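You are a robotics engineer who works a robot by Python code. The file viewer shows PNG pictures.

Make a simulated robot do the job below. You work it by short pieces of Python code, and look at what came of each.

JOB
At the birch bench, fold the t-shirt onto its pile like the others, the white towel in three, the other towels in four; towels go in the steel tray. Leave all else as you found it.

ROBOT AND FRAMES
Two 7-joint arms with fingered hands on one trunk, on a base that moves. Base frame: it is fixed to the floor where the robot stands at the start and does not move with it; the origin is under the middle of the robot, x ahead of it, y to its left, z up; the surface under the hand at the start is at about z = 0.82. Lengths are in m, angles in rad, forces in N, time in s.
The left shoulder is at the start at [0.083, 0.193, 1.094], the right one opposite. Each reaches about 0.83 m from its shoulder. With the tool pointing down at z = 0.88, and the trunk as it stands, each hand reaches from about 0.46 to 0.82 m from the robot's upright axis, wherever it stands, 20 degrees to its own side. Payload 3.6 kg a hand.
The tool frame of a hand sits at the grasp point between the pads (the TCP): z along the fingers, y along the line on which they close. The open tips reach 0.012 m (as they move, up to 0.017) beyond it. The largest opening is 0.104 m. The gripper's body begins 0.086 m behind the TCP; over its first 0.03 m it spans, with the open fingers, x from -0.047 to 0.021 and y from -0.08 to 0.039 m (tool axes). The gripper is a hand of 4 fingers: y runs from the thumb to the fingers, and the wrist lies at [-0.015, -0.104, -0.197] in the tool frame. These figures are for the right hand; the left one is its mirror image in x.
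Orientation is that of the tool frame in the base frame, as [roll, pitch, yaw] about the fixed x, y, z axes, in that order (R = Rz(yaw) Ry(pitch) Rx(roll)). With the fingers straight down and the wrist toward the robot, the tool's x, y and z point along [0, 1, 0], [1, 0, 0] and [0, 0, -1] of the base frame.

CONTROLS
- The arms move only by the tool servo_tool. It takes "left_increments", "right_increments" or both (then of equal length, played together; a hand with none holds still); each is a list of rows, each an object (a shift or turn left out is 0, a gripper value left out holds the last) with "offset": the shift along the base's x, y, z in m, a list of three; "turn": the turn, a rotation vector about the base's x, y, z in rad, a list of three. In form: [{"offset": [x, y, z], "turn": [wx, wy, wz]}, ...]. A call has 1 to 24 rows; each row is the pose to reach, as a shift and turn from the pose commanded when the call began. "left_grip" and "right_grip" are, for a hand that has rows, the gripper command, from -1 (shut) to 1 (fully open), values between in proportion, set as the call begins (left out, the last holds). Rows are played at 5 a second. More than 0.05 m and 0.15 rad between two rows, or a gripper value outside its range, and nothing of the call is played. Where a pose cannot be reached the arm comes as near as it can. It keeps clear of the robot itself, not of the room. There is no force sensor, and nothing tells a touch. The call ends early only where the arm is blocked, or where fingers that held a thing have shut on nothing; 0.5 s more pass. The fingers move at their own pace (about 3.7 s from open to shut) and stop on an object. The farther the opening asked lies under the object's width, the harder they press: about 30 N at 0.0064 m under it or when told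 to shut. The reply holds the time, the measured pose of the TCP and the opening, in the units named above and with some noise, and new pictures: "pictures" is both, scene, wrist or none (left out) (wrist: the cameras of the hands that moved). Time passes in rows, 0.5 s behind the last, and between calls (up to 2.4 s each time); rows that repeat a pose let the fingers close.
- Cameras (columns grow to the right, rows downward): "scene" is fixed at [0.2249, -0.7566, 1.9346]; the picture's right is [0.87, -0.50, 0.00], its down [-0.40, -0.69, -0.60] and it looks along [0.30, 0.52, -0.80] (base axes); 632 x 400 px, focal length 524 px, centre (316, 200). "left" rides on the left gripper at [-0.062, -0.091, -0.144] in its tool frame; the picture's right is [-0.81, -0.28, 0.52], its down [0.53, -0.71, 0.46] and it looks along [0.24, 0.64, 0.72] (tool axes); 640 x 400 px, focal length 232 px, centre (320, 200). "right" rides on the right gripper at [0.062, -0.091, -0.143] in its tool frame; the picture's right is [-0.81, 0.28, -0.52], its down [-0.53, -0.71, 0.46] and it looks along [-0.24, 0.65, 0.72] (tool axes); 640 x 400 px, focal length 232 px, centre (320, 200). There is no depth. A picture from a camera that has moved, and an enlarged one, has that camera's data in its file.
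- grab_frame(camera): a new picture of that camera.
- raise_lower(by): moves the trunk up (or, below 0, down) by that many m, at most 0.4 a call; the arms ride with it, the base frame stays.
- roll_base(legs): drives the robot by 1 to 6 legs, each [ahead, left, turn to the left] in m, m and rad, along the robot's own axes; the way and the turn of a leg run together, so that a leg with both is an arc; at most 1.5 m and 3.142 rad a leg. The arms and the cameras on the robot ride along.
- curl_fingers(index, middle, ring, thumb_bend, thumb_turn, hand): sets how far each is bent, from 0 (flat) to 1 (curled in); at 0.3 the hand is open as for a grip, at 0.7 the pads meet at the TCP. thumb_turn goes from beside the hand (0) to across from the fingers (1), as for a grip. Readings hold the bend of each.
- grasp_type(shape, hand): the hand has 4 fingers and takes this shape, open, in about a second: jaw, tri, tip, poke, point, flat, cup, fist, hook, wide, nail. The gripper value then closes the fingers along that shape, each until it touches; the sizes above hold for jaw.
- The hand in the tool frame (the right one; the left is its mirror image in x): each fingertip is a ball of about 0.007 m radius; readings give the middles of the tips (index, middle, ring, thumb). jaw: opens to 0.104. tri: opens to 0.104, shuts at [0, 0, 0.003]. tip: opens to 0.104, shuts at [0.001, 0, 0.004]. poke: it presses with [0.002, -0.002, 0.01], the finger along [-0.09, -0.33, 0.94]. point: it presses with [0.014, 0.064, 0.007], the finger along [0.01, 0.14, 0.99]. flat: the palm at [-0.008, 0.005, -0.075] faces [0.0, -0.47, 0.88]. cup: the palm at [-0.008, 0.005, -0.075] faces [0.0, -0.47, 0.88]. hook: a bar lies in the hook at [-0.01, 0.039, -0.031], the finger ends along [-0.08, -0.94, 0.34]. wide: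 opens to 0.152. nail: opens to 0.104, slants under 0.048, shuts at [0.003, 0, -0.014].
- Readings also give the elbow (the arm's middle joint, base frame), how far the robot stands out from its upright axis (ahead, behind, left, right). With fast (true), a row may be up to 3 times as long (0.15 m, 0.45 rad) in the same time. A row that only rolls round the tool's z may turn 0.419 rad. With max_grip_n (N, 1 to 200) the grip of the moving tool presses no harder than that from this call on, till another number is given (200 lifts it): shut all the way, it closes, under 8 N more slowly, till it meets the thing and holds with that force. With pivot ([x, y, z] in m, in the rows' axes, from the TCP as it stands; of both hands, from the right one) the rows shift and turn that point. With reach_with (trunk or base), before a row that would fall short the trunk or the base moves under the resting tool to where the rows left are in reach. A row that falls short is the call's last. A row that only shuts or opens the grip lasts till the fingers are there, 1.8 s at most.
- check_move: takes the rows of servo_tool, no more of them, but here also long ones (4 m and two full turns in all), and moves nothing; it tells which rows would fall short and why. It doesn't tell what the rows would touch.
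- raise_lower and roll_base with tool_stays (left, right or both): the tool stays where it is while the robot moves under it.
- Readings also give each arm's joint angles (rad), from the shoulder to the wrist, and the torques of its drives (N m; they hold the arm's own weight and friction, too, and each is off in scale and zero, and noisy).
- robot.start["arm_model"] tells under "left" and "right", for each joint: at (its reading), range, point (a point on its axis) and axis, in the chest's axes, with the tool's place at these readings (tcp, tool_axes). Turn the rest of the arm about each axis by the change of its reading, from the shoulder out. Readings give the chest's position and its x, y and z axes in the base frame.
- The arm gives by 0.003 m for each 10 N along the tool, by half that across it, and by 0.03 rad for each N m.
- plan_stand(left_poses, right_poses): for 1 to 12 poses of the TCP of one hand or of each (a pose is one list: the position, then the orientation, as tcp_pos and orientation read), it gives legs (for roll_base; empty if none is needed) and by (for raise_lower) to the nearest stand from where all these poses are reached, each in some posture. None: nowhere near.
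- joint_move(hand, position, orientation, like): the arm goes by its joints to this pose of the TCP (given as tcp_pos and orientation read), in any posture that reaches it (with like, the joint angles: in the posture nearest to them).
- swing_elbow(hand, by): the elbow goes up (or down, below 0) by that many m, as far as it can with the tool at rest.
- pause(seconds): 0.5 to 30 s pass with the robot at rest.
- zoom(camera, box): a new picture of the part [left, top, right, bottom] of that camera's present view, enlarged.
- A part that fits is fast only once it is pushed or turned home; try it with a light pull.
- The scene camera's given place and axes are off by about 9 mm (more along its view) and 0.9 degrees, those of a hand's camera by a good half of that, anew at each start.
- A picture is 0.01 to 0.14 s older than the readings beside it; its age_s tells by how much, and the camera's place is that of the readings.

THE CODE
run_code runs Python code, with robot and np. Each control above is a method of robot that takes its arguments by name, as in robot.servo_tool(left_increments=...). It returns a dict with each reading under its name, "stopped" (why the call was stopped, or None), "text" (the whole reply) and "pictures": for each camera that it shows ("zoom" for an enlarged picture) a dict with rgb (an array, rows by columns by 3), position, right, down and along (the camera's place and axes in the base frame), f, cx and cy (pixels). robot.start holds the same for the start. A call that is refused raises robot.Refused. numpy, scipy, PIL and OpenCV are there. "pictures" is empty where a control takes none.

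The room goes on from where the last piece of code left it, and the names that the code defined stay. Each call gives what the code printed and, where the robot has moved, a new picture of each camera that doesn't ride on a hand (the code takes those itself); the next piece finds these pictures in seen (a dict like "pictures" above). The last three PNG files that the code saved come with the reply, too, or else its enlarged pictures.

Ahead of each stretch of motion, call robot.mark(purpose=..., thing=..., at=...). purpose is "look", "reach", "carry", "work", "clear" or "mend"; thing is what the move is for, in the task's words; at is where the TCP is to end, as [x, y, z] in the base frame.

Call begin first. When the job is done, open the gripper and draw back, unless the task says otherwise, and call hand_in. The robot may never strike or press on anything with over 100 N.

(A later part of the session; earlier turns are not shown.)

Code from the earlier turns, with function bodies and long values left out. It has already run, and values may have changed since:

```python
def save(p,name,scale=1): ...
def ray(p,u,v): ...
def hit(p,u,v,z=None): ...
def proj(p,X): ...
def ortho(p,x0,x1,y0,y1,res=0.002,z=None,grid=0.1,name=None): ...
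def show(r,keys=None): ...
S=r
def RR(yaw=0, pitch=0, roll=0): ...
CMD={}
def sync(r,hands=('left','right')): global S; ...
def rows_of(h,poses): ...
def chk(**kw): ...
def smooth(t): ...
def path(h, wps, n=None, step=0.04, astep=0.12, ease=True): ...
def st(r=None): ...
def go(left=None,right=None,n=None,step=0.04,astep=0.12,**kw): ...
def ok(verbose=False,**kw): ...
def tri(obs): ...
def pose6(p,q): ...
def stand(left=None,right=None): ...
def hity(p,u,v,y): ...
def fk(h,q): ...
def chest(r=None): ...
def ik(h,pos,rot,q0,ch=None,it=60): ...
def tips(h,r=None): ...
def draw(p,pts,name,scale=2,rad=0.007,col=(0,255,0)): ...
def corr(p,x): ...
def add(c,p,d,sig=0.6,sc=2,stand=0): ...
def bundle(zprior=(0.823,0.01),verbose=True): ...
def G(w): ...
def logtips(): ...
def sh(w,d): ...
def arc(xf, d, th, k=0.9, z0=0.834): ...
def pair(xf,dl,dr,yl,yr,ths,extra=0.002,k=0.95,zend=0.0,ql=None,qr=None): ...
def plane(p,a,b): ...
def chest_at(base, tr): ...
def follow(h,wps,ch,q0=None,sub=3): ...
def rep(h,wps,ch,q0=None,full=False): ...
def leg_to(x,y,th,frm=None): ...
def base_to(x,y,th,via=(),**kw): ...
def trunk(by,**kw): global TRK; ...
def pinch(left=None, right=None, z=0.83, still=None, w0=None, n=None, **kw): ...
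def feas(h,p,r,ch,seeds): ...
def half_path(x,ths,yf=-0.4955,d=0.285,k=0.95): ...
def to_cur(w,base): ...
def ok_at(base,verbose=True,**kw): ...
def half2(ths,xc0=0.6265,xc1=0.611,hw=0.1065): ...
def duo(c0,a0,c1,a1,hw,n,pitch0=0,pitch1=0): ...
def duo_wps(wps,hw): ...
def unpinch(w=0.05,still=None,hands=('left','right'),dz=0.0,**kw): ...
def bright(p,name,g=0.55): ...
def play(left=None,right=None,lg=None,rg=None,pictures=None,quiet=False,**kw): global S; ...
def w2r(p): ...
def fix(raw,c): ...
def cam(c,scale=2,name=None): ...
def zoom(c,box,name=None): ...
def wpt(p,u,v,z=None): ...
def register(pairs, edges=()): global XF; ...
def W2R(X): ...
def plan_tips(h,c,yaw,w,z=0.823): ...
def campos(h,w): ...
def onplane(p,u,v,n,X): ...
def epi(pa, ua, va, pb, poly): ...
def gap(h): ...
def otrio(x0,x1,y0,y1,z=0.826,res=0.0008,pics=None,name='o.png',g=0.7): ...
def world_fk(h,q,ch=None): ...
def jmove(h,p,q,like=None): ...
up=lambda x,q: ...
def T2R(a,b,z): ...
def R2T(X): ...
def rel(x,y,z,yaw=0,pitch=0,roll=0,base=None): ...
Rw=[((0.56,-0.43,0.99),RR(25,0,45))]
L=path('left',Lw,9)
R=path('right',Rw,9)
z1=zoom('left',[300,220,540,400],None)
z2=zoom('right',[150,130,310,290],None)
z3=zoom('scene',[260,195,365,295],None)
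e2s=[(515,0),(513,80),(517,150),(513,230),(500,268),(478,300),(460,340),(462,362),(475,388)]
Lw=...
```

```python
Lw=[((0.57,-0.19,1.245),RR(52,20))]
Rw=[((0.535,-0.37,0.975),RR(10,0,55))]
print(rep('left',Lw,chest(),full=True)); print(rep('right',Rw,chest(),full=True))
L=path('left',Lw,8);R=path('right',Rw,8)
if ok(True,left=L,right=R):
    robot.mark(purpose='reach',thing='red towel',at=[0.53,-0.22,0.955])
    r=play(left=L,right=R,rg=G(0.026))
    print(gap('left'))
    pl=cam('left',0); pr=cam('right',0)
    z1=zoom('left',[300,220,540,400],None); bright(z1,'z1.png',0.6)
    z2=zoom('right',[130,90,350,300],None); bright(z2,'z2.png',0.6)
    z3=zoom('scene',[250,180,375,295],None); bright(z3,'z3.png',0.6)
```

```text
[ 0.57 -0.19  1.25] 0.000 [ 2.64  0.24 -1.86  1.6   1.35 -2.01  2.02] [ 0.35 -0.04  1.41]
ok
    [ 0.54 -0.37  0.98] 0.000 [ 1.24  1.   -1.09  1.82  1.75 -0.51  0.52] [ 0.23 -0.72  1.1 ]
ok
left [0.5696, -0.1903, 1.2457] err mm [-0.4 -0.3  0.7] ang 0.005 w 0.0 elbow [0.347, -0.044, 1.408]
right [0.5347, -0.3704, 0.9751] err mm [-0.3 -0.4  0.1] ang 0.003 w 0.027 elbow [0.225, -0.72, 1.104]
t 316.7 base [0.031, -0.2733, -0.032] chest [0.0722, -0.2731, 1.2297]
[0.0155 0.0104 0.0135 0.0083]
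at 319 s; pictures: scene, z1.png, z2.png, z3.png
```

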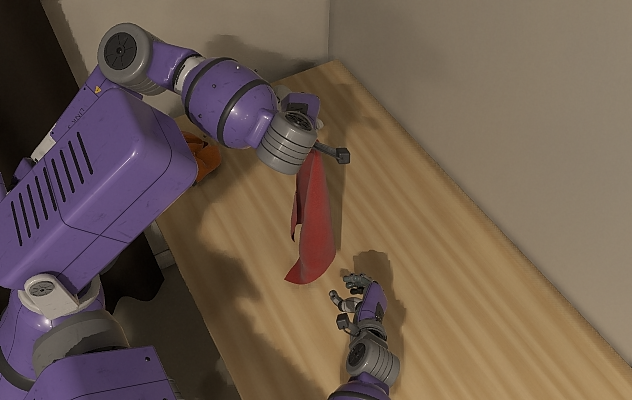

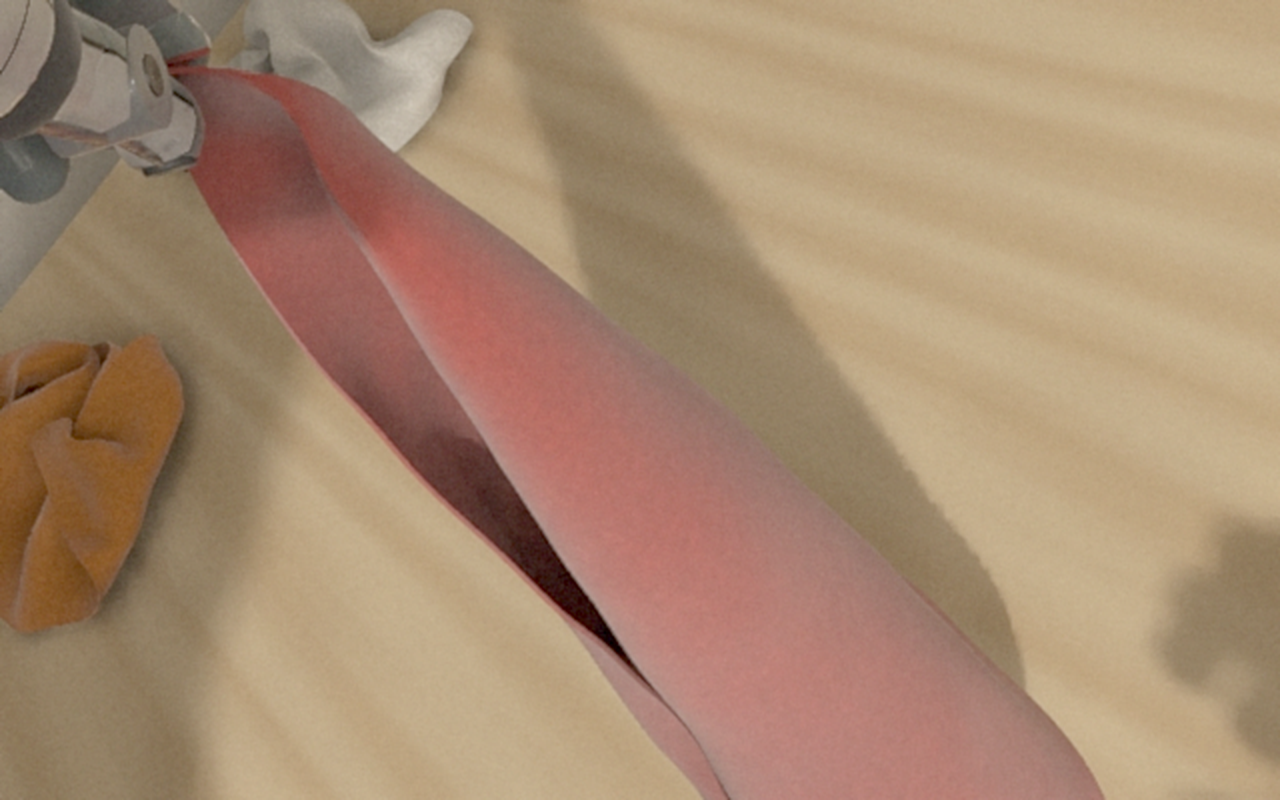

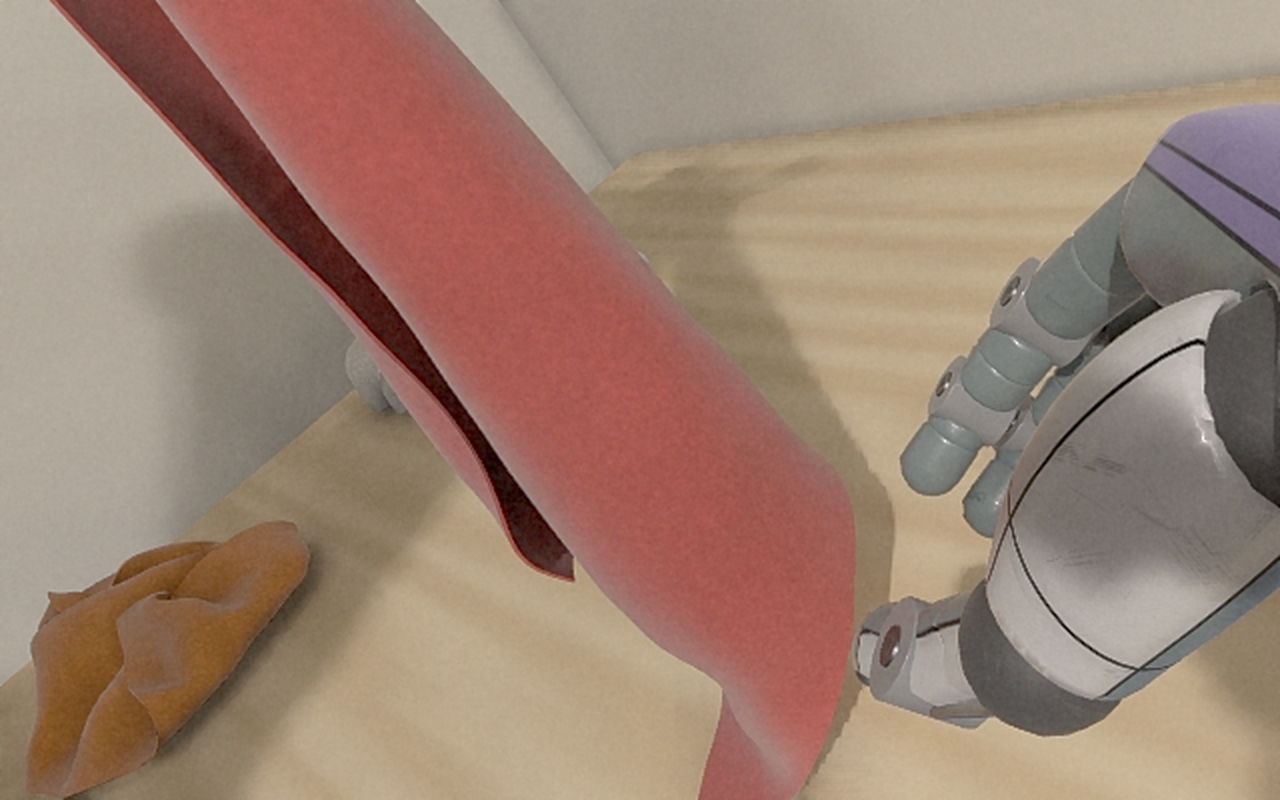

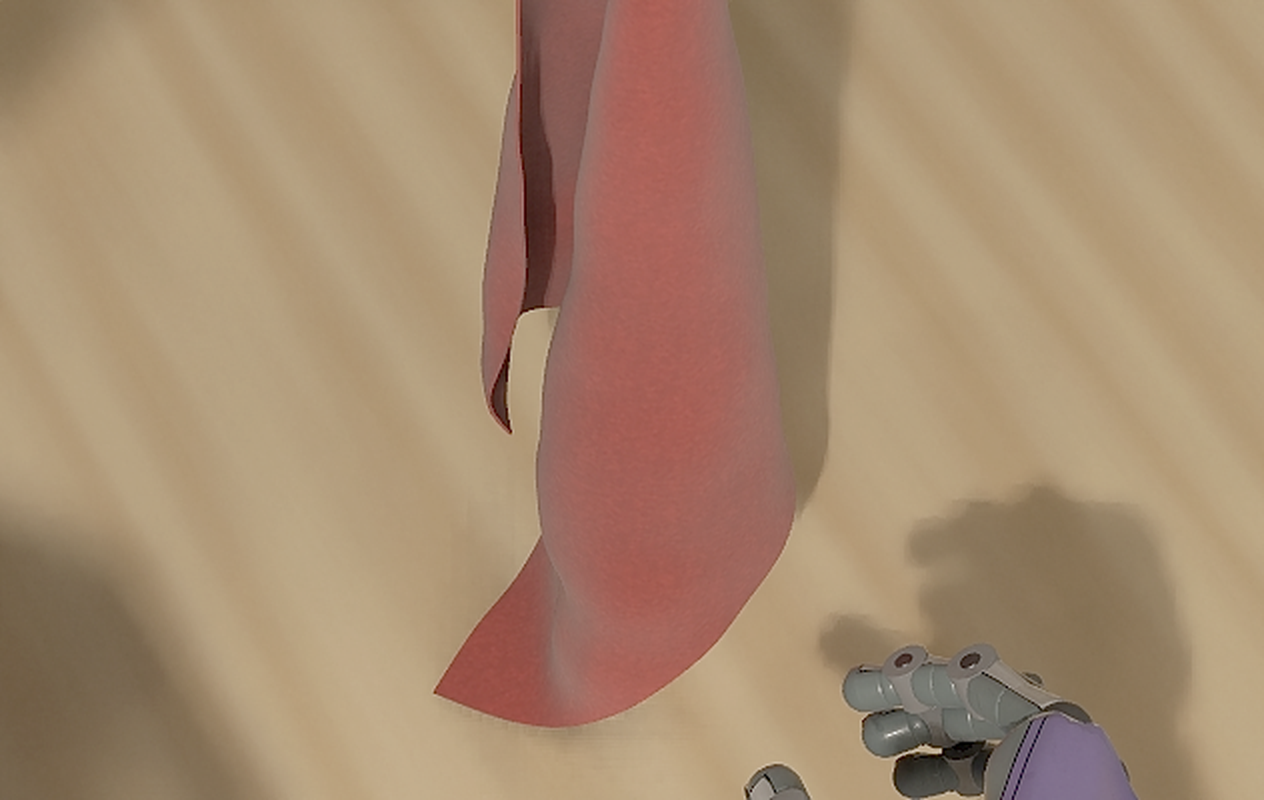

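```python
X3,e=tri([(z2,573/2,579/2),(z3,511/2,433/2)]); print(X3,e,np.linalg.norm(X3-CMD['left'][0]))
e2s=[(519,0),(520,100),(524,200),(526,270),(520,315),(508,350),(495,385),(491,405),(500,423),(511,433)]
for u,v in[(545,574),(520,555),(505,520),(485,470),(450,420),(400,362),(330,290)]: print('e2',(u,v),epi(z2,u,v,z3,e2s))
for u,v in[(510,390),(511,345),(522,312),(555,307)]:
    print('bottom',(u,v),np.round(hit(z3,u/2,v/2,X3[2]),3))
for z in(0.94,0.96,0.98):
    print('lobe sil',z,np.round(hit(z3,540/2,440/2,z),3),np.round(hit(z3,548/2,360/2,z),3),np.round(hit(z2,600/2,585/2,z),3),np.round(hit(z2,560/2,540/2,z),3))
```

```text
[ 0.5336 -0.1937  0.9193] [array([ 1.6, -2.7]), array([-2.7,  1.5])] 0.32774859267432416
e2 (545, 574) (array([ 0.5265, -0.194 ,  0.9289]), 15.0)
e2 (520, 555) (array([ 0.5233, -0.2036,  0.9462]), 9.1)
e2 (505, 520) (array([ 0.5304, -0.194 ,  0.9529]), 0.4)
e2 (485, 470) (array([ 0.5379, -0.1917,  0.9684]), 0.1)
e2 (450, 420) (array([ 0.5404, -0.1947,  0.9888]), 0.3)
e2 (400, 362) (array([ 0.5416, -0.1967,  1.0115]), 0.2)
e2 (330, 290) (array([ 0.5425, -0.1953,  1.0369]), 0.2)
bottom (510, 390) [ 0.544 -0.179  0.919]
bottom (511, 345) [ 0.553 -0.163  0.919]
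bottom (522, 312) [ 0.564 -0.154  0.919]
bottom (555, 307) [ 0.574 -0.158  0.919]
lobe sil 0.94 [ 0.536 -0.212  0.94 ] [ 0.554 -0.187  0.94 ] [ 0.524 -0.239  0.94 ] [ 0.534 -0.206  0.94 ]
lobe sil 0.96 [ 0.53  -0.224  0.96 ] [ 0.548 -0.199  0.96 ] [ 0.516 -0.267  0.96 ] [ 0.525 -0.238  0.96 ]
lobe sil 0.98 [ 0.523 -0.235  0.98 ] [ 0.541 -0.21   0.98 ] [ 0.508 -0.296  0.98 ] [ 0.516 -0.271  0.98 ]
at 319 s; pictures: none, as the robot has not moved
```

```python
qg=RR(-48,0,55)
Rw=[((0.475,-0.30,0.97),RR(-25,0,55)),((0.488,-0.222,0.958),qg)]
print(rep('right',Rw+[((0.539,-0.177,0.942),qg)],chest(),full=True))
R=path('right',Rw,9)
if ok(True,right=R):
    r=play(right=R,rg=G(0.022))
    pl=cam('left',0); pr=cam('right',0)
    z2=zoom('right',[200,140,380,300],None); bright(z2,'z2.png',0.6)
    z3=zoom('scene',[250,180,375,295],None); bright(z3,'z3.png',0.6)
    bright(pl,'left.png',0.6)
```

```text
[ 0.48 -0.3   0.97] 0.000 [ 0.71  0.69 -0.84  2.39  0.01 -1.11  1.95] [ 0.17 -0.65  0.99]
    [ 0.49 -0.22  0.96] 0.000 [ 0.68  0.15 -1.03  2.15 -0.59 -1.54  2.07] [ 0.18 -0.49  0.93]
    [ 0.54 -0.18  0.94] 0.000 [ 0.79  0.01 -1.02  1.87 -0.57 -1.44  2.12] [ 0.22 -0.45  0.94]
ok ok ok
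left [0.5696, -0.1899, 1.2455] err mm [-0.4  0.1  0.5] ang 0.006 w 0.0 elbow [0.347, -0.044, 1.408]
right [0.4877, -0.2216, 0.9586] err mm [-0.3  0.4  0.6] ang 0.005 w 0.021 elbow [0.193, -0.498, 0.93]
t 321.2 base [0.031, -0.2733, -0.032] chest [0.0723, -0.2727, 1.2296]
at 322 s; pictures: scene, z2.png, z3.png, left.png
```

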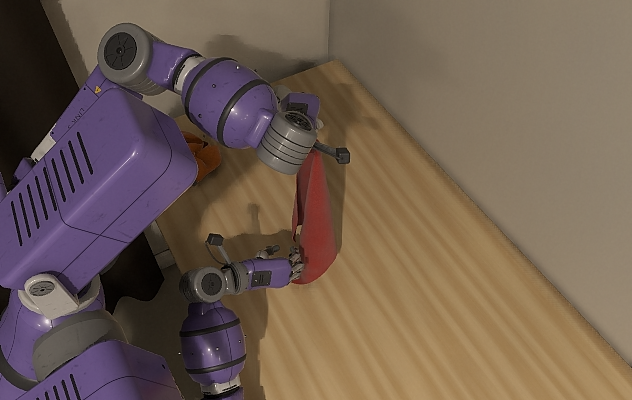

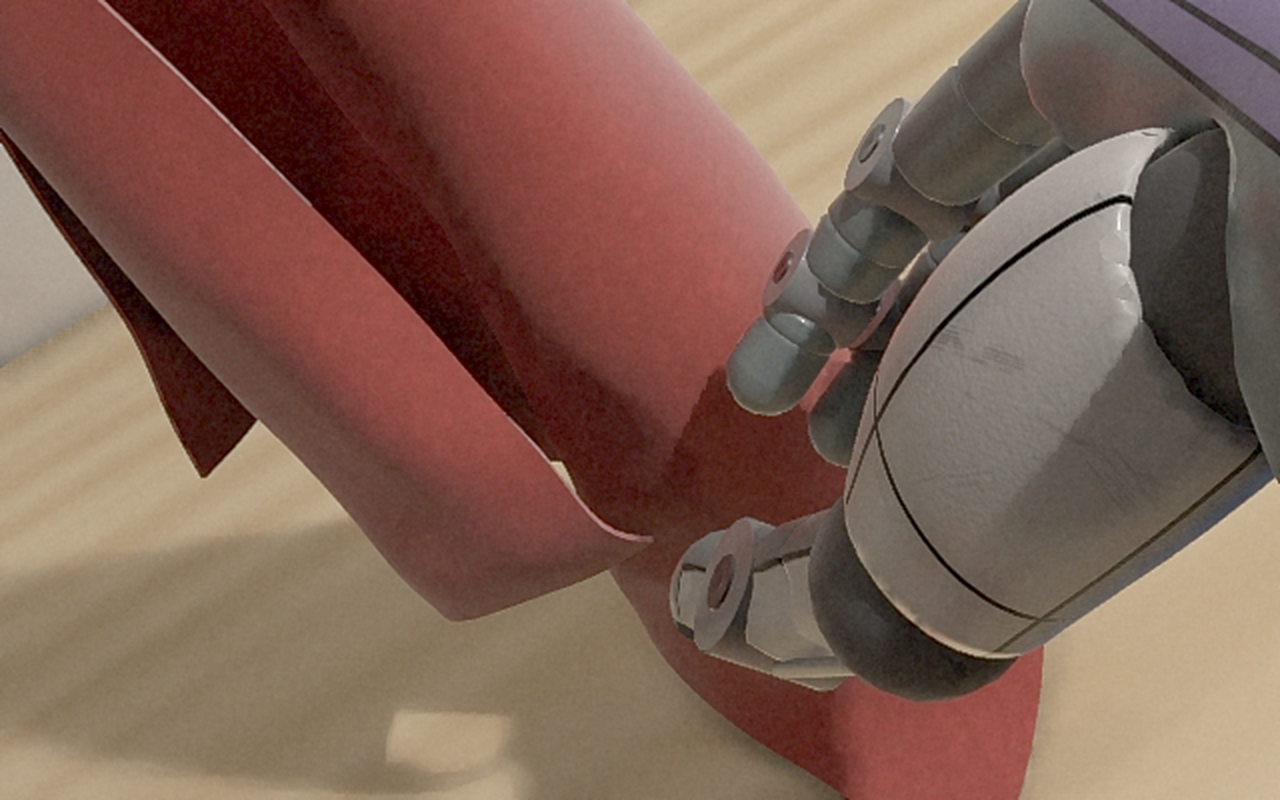

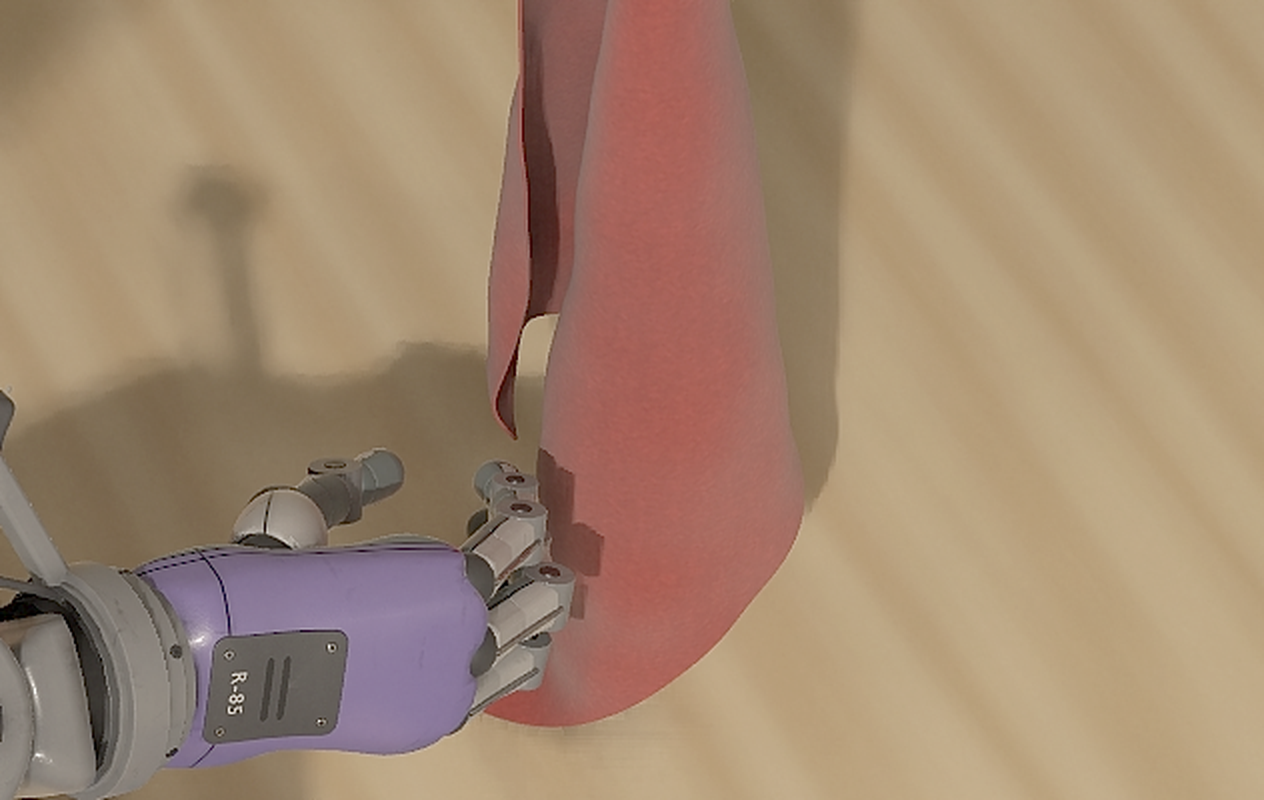

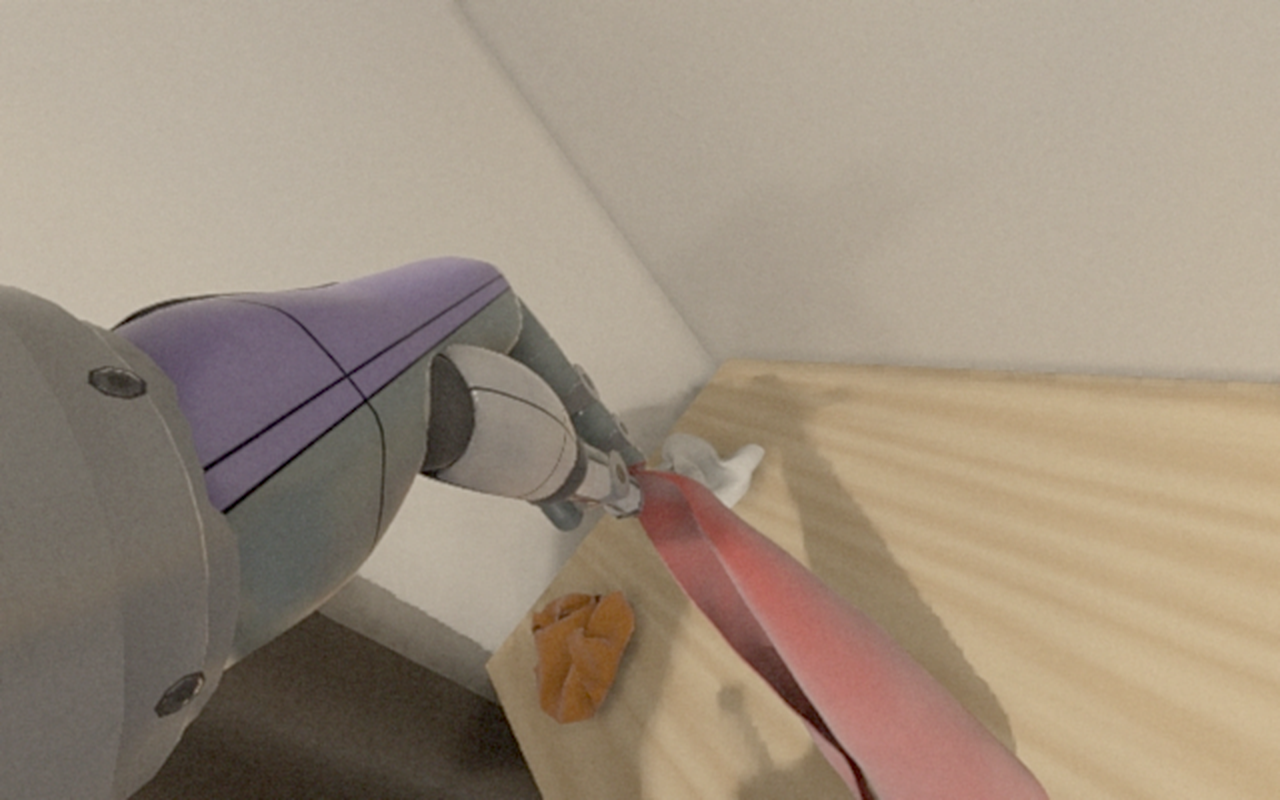

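```python
X3,e=tri([(z2,652/2,540/2),(z3,515/2,439/2)]); print('C3',X3,e)
e2s=[(521,0),(522,100),(526,200),(530,270),(526,315),(514,350),(501,385),(496,405),(503,425),(515,439)]
for u,v in[(600,520),(560,470),(500,408),(420,315),(310,205),(110,8)]: print('e2',(u,v),epi(z2,u,v,z3,e2s))
bot=[(515,439),(515,390),(519,345),(530,320),(558,313)]
for u,v in[(600,572),(530,600),(460,621)]: print('bot',(u,v),epi(z2,u,v,z3,bot))
for z in(0.91,0.93,0.95,0.97):
    X=hit(z2,205/2,476/2,z); print('C1?',z,np.round(X,3),round(float(np.linalg.norm(X-CMD['left'][0])),3),np.round(hit(z2,257/2,420/2,z),3))
print(np.round(z2['position'],3))
bright(pr,'right.png',0.5)
z4=zoom('right',[60,0,280,260],None); bright(z4,'z4.png',0.5)
z5=zoom('left',[295,215,375,275],None); bright(z5,'z5.png',0.6)
```

```text
C3 [ 0.5352 -0.1968  0.9178] [array([-3.4, -0.6]), array([-0.1,  2.1])]
e2 (600, 520) (array([ 0.532 , -0.1926,  0.9319]), 0.4)
e2 (560, 470) (array([ 0.5329, -0.1927,  0.9468]), 0.3)
e2 (500, 408) (array([ 0.5392, -0.1908,  0.9612]), 0.3)
e2 (420, 315) (array([ 0.5457, -0.1897,  0.9821]), 0.3)
e2 (310, 205) (array([ 0.5484, -0.1871,  1.008 ]), 0.3)
e2 (110, 8) (array([ 0.5501, -0.1833,  1.0467]), 0.7)
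bot (600, 572) (array([ 0.542 , -0.185 ,  0.9112]), 0.2)
bot (530, 600) (array([ 0.5517, -0.169 ,  0.9075]), 0.4)
bot (460, 621) (array([ 0.5646, -0.1524,  0.9028]), 0.3)
C1? 0.91 [ 0.667 -0.104  0.91 ] 0.359 [ 0.677 -0.122  0.91 ]
C1? 0.93 [ 0.632 -0.116  0.93 ] 0.329 [ 0.641 -0.132  0.93 ]
C1? 0.95 [ 0.597 -0.128  0.95 ] 0.303 [ 0.605 -0.142  0.95 ]
C1? 0.97 [ 0.562 -0.14   0.97 ] 0.28 [ 0.569 -0.152  0.97 ]
[ 0.364 -0.209  1.083]
at 322 s; pictures: right.png, z4.png, z5.png
```

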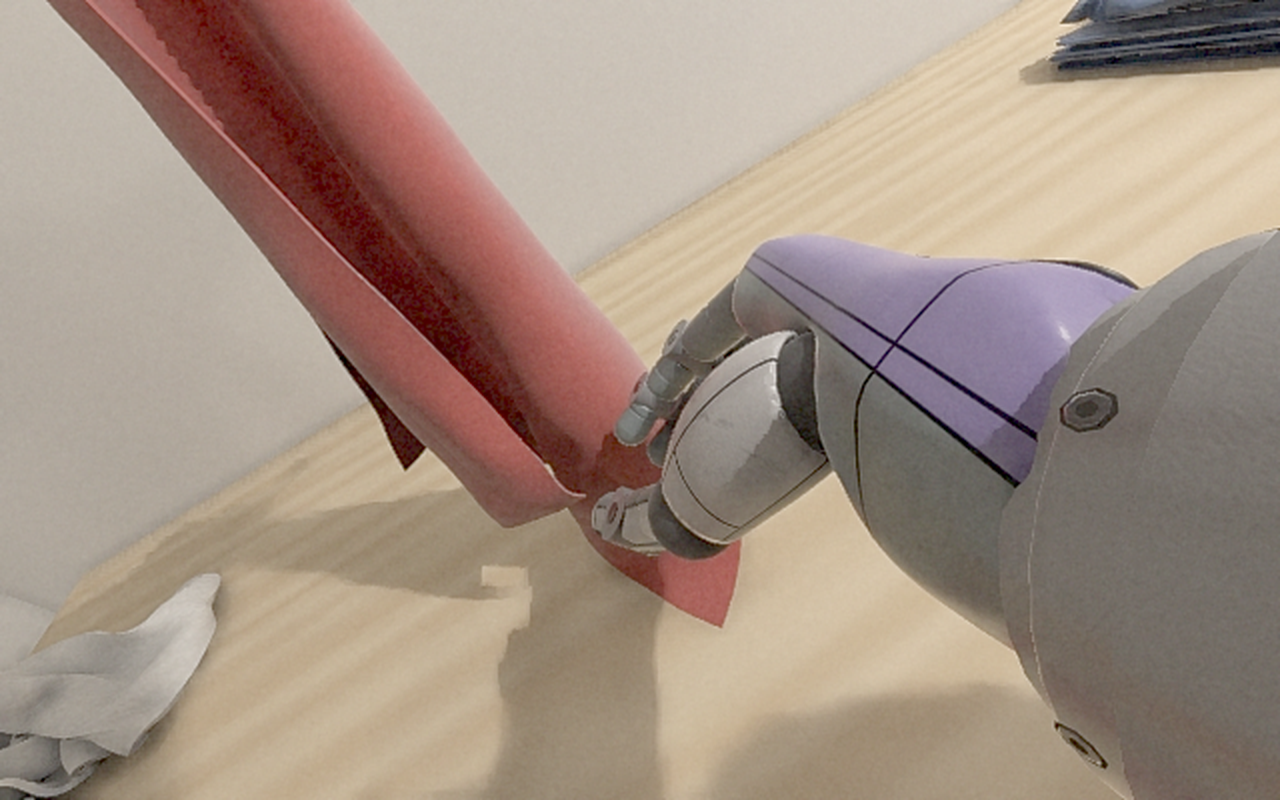

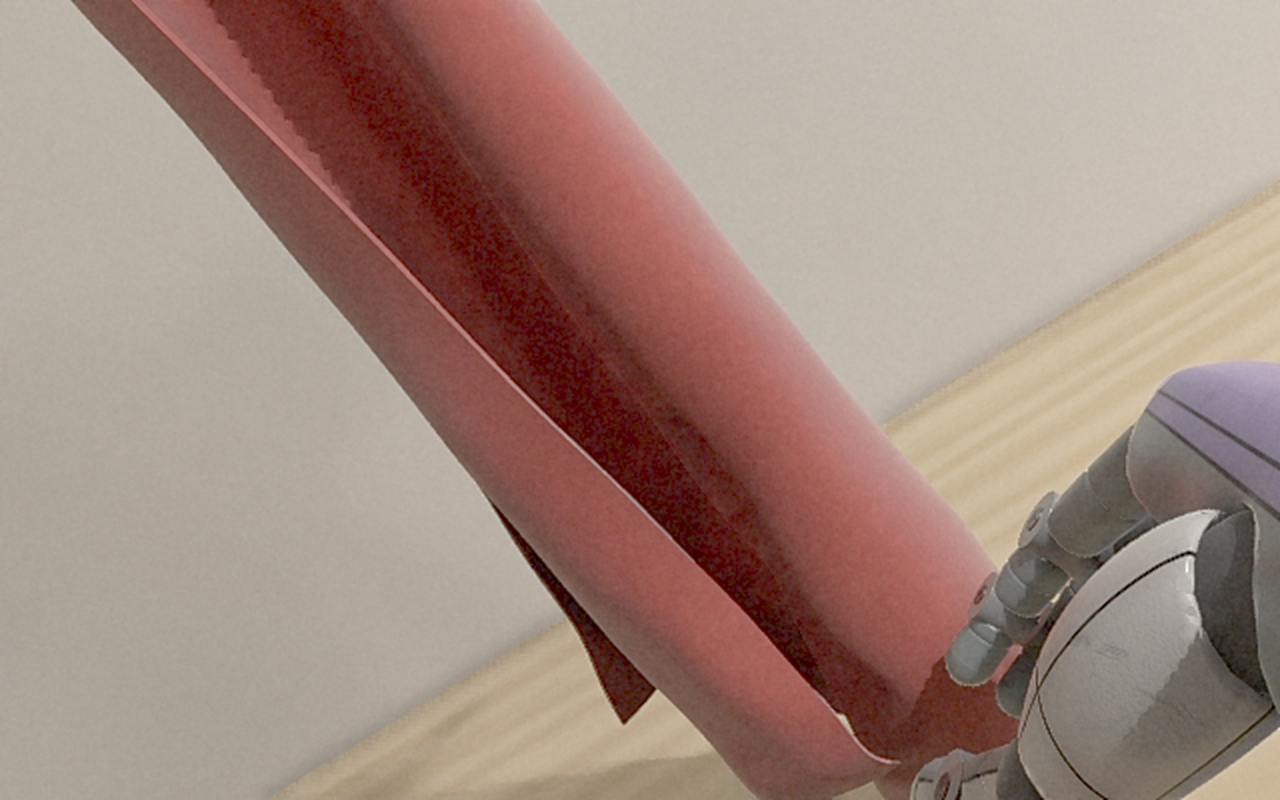

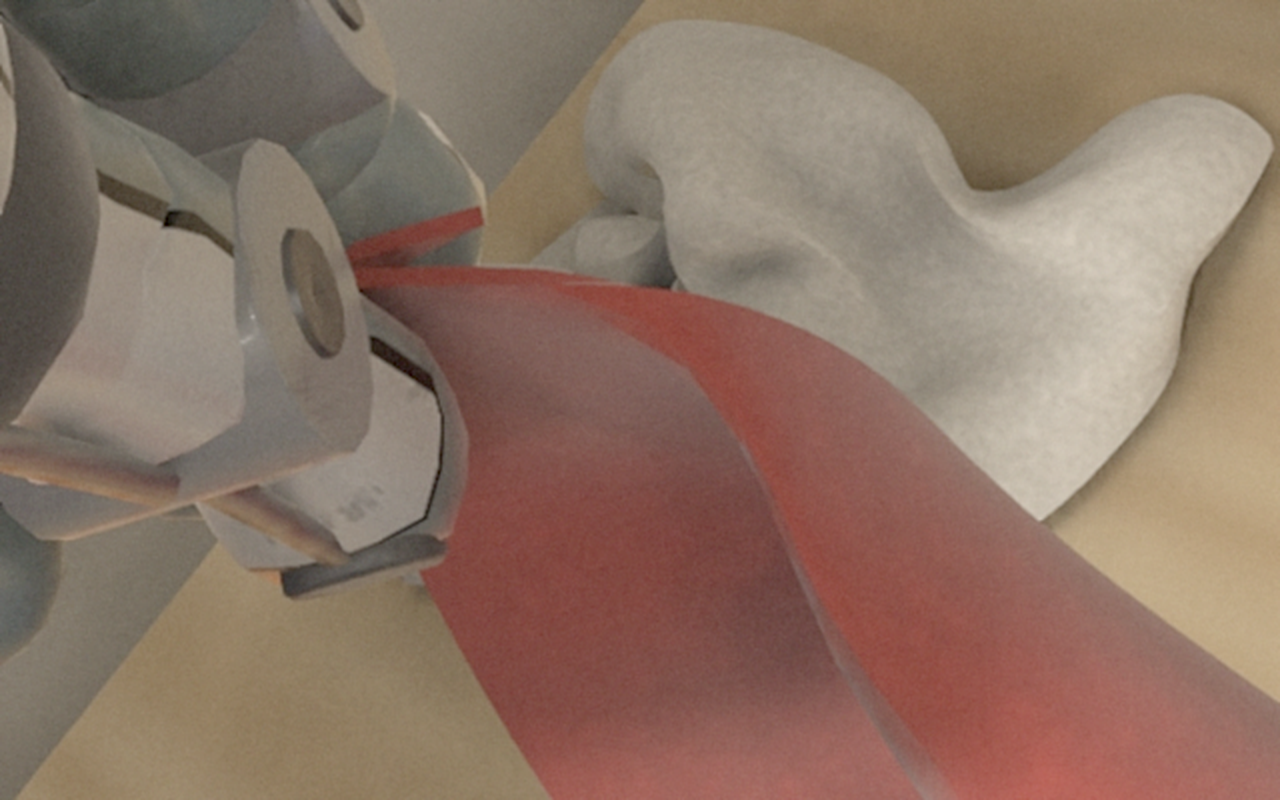

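```python
Lw=[((0.565,-0.18,1.275),RR(10,15)),((0.53,-0.17,1.285),RR(-60,10)),((0.50,-0.16,1.28),RR(-130,10))]
Rw=[((0.45,-0.30,0.975),RR(-20,0,55)),((0.50,-0.39,1.0),RR(20,0,55)),((0.56,-0.37,1.01),RR(50,0,55))]
print(rep('left',Lw,chest(),full=True)); print(rep('right',Rw+[((0.465,-0.255,0.985),RR(55,0,55))],chest(),full=True))
L=path('left',Lw,24,astep=0.14);R=path('right',Rw,14); R+= [R[-1]]*10
print(ok(True,left=L,right=R))
```

```text
[ 0.56 -0.18  1.27] 0.000 [ 2.7   0.64 -1.73  1.89  1.31 -1.53  1.43] [0.31 0.07 1.4 ]
    [ 0.53 -0.17  1.28] 0.000 [ 2.47  0.9  -1.46  1.66  2.06 -1.21 -0.14] [0.29 0.14 1.33]
    [ 0.5  -0.16  1.28] 0.000 [ 2.29  0.53 -1.31  1.    2.51 -2.01 -1.27] [0.37 0.04 1.32]
ok ok ok
    [ 0.45 -0.3   0.98] 0.000 [ 0.72  0.79 -0.86  2.45  0.07 -1.05  1.95] [ 0.17 -0.67  1.  ]
    [ 0.5  -0.39  1.  ] 0.000 [ 1.34  1.1  -1.15  1.83  2.11 -0.64  0.17] [ 0.21 -0.74  1.13]
    [ 0.56 -0.37  1.01] 0.000 [ 1.58  0.56 -1.13  0.96  2.26 -1.42 -0.33] [ 0.34 -0.62  1.13]
    [ 0.46 -0.26  0.98] 0.000 [ 1.45  0.58 -1.21  1.49  2.15 -1.08 -0.1 ] [ 0.32 -0.62  1.09]
ok ok ok ok
left hand would fall short: row 24 (row 24: the arm would meet the robot's body; short by 0.002 m and 3.56 rad; another posture of the arm reaches the last pose; with reach_with the robot looks for a place from which the rows are in reach)
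False
at 322 s; pictures: scene
```

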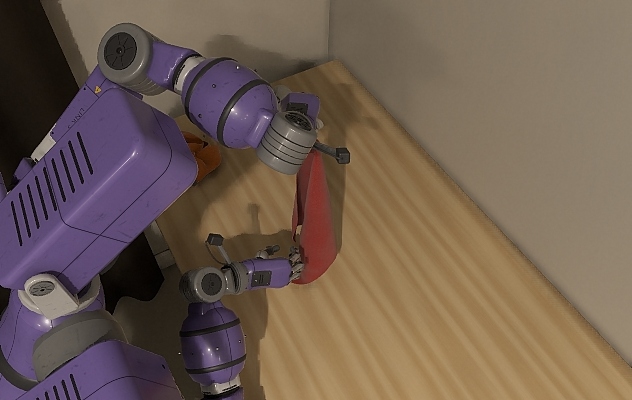

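```python
Lw=[((0.565,-0.18,1.275),RR(15,15)),((0.535,-0.17,1.28),RR(-55,10)),((0.505,-0.16,1.275),RR(-120,10))]
Rw=[((0.455,-0.30,0.975),RR(-25,0,55)),((0.535,-0.38,0.985),RR(10,0,55)),((0.57,-0.385,1.01),RR(40,0,55))]
L=path('left',Lw,22,astep=0.14);R=path('right',Rw,13); R+= [R[-1]]*9
if ok(True,left=L,right=R):
    r=play(left=L,right=R,rg=G(0.03))
    print(gap('left'),S['right_joint angles'],S['left_joint angles'])
    pl=cam('left',0); pr=cam('right',0); bright(pl,'left.png',0.6); bright(pr,'right.png',0.6)
    z3=zoom('scene',[190,120,375,295],None); bright(z3,'z3.png',0.6)
```

```text
left [0.5048, -0.1604, 1.2752] err mm [-0.2 -0.4  0.2] ang 0.004 w 0.0 elbow [0.363, 0.063, 1.306]
right [0.5694, -0.3851, 1.0098] err mm [-0.6 -0.1 -0.2] ang 0.003 w 0.0285 elbow [0.317, -0.647, 1.116]
t 326.4 base [0.031, -0.2733, -0.032] chest [0.0722, -0.273, 1.23]
[0.0142 0.0103 0.0129 0.0062] [1.501, 0.663, -1.051, 1.119, 2.206, -1.262, -0.204] [2.25, 0.6, -1.248, 1.107, 2.447, -1.887, -1.133]
at 327 s; pictures: scene, left.png, right.png, z3.png
```

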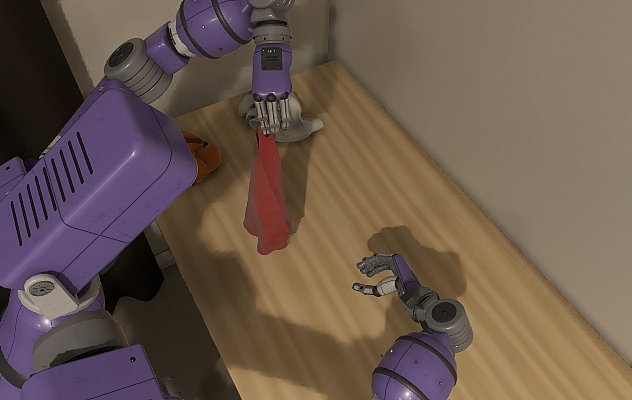

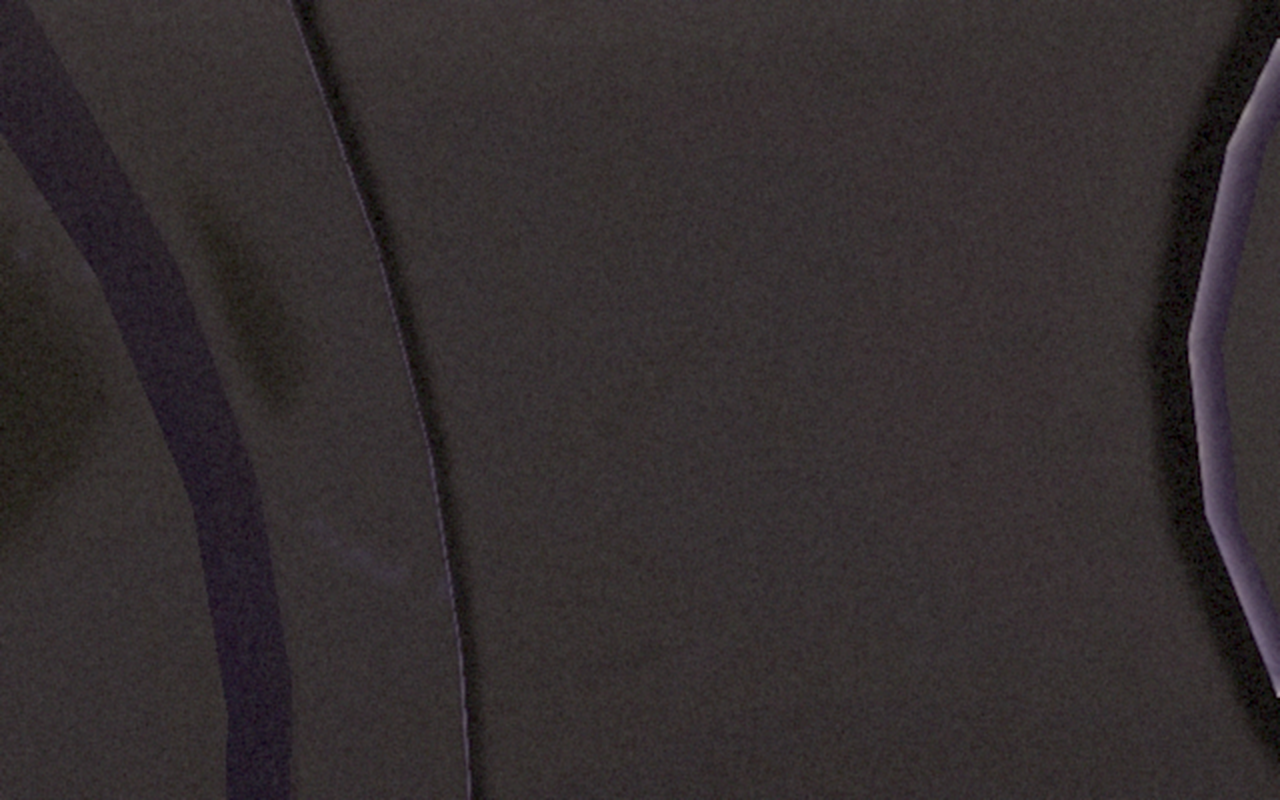

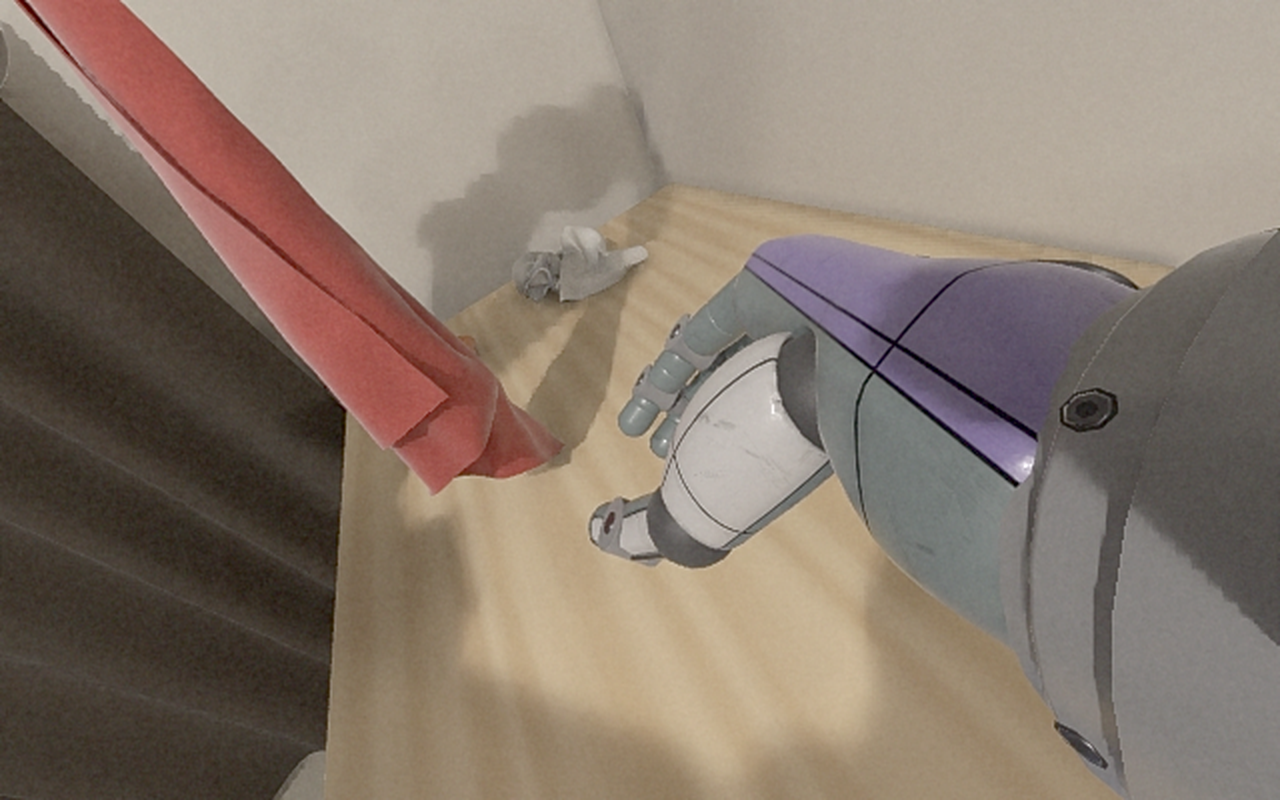

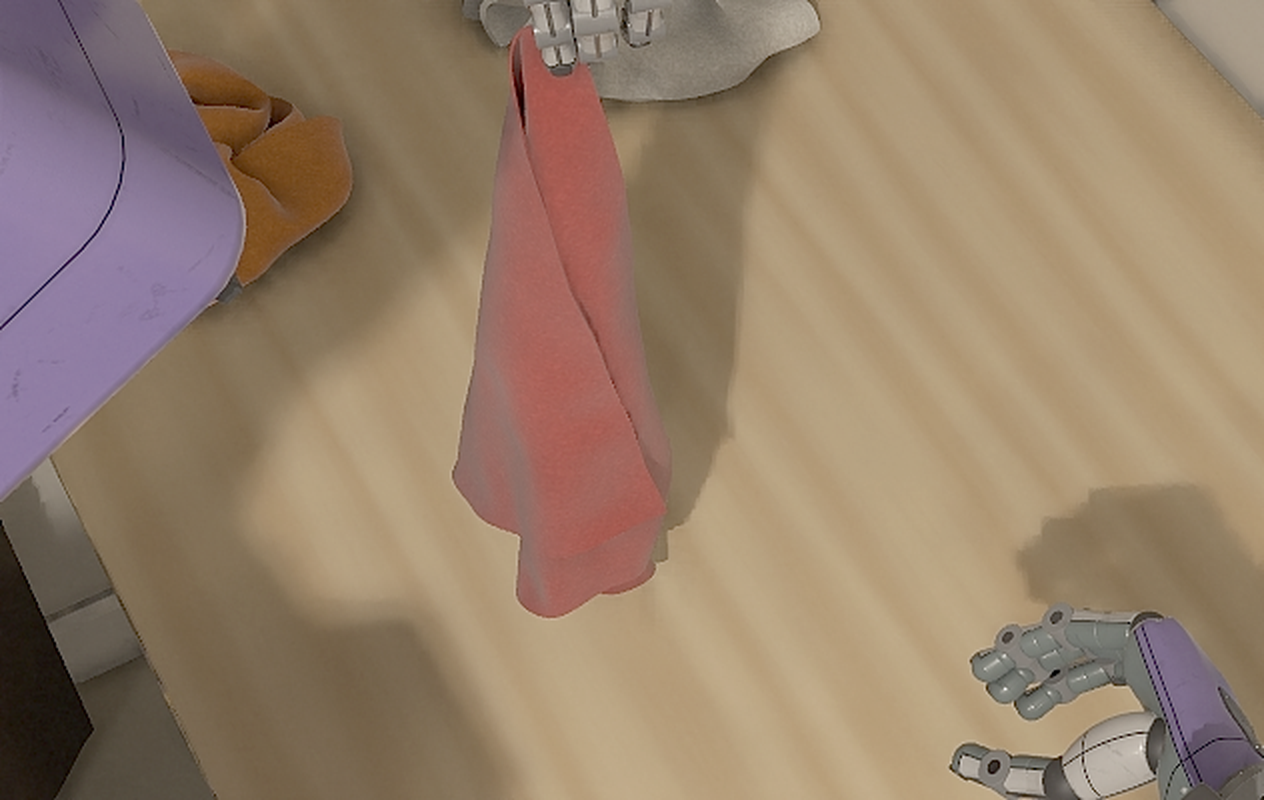

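```python
z2=zoom('right',[150,130,300,255],None); bright(z2,'z2.png',0.7)
z3=zoom('scene',[230,190,310,260],None); bright(z3,'z3.png',0.7)
```

```text
at 327 s; pictures: z2.png, z3.png
```

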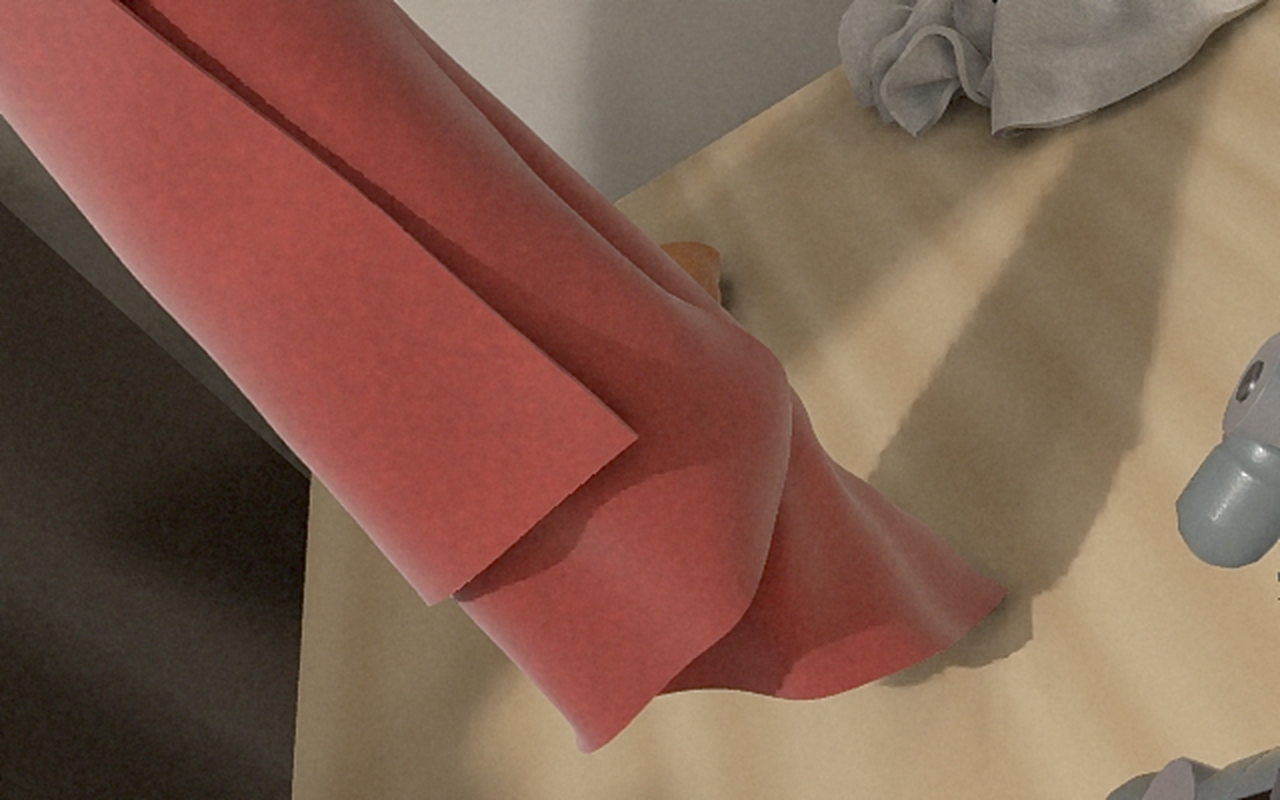

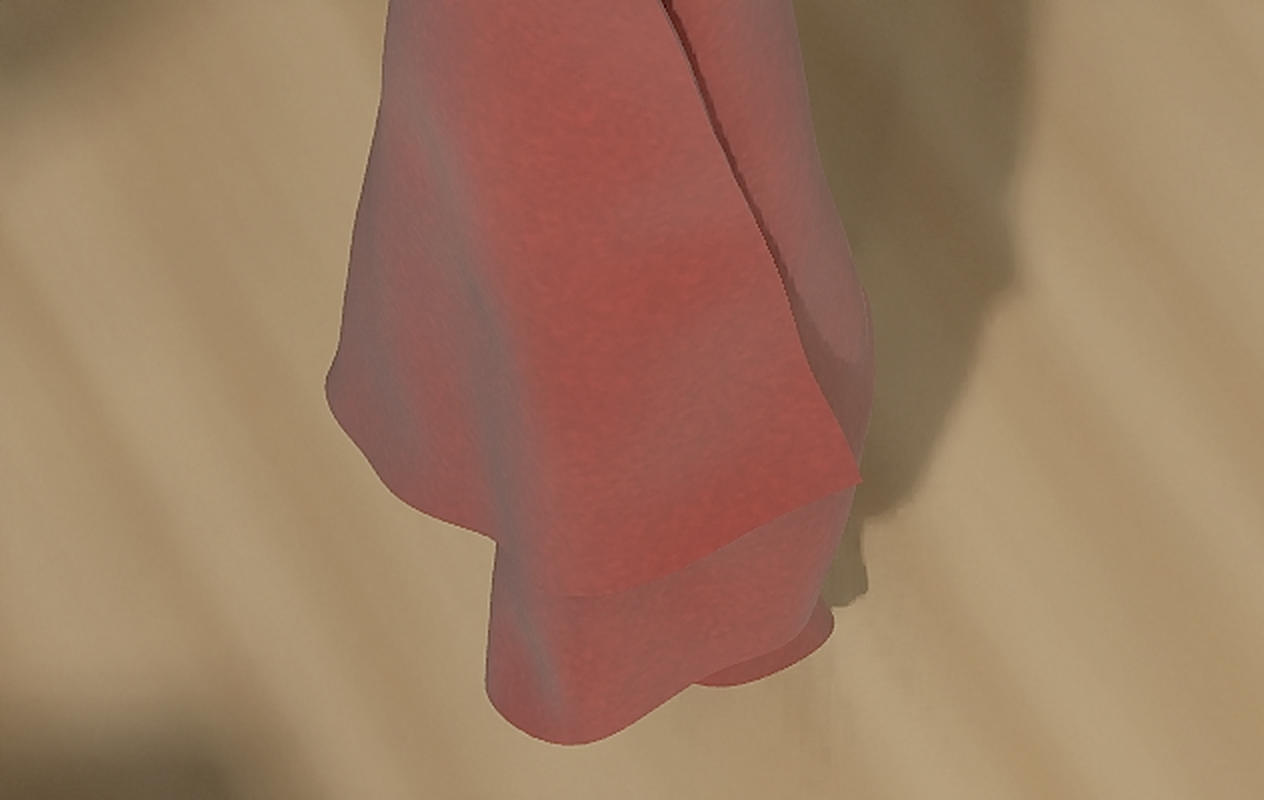

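```python
X1,e=tri([(z2,637/2,437/2),(z3,861/2,482/2)]); print('C1',X1,e,np.linalg.norm(X1-CMD['left'][0]))
bs=[(861,482),(800,508),(720,552),(650,585),(590,597),(540,592),(500,545)]
for u,v in[(585,477),(520,532),(470,578),(432,604)]: print('bot',(u,v),epi(z2,u,v,z3,bs))
es=[(861,482),(835,420),(805,355),(780,265),(740,185),(710,115),(665,10)]
for u,v in[(590,390),(520,335),(440,260),(340,175),(240,95),(130,8)]: print('e1',(u,v),epi(z2,u,v,z3,es))
b2=[(830,570),(805,632),(750,660),(690,685),(620,732),(570,745),(515,730),(487,690)]
for u,v in[(760,575),(735,628),(690,662),(640,715),(595,751)]: print('layer2 bottom',(u,v),epi(z2,u,v,z3,b2))
print(np.round(z2['position'],3))
```

```text
C1 [ 0.516  -0.207   0.9914] [array([ 1.2, -3. ]), array([-1.9,  3. ])] 0.2876785706304868
bot (585, 477) (array([ 0.5011, -0.2032,  0.9879]), 0.6)
bot (520, 532) (array([ 0.4839, -0.2023,  0.9853]), 0.2)
bot (470, 578) (array([ 0.469 , -0.197 ,  0.9804]), 0.3)
bot (432, 604) (array([ 0.4569, -0.1868,  0.9753]), 4.1)
e1 (590, 390) (array([ 0.5142, -0.2082,  1.0054]), 0.4)
e1 (520, 335) (array([ 0.5111, -0.2072,  1.0222]), 0.4)
e1 (440, 260) (array([ 0.5086, -0.2018,  1.0406]), 0.4)
e1 (340, 175) (array([ 0.5058, -0.2025,  1.0626]), 0.3)
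e1 (240, 95) (array([ 0.5022, -0.2002,  1.0813]), 0.6)
e1 (130, 8) (array([ 0.4985, -0.1981,  1.1001]), 0.5)
layer2 bottom (760, 575) (array([ 0.5133, -0.1934,  0.9371]), 0.4)
layer2 bottom (735, 628) (array([ 0.5012, -0.195 ,  0.93  ]), 0.7)
layer2 bottom (690, 662) (array([ 0.488 , -0.1931,  0.9283]), 0.3)
layer2 bottom (640, 715) (array([ 0.4712, -0.1921,  0.9237]), 0.8)
layer2 bottom (595, 751) (array([ 0.453 , -0.1743,  0.9108]), 3.7)
[ 0.553 -0.506  1.135]
at 327 s; pictures: none, as the robot has not moved
```

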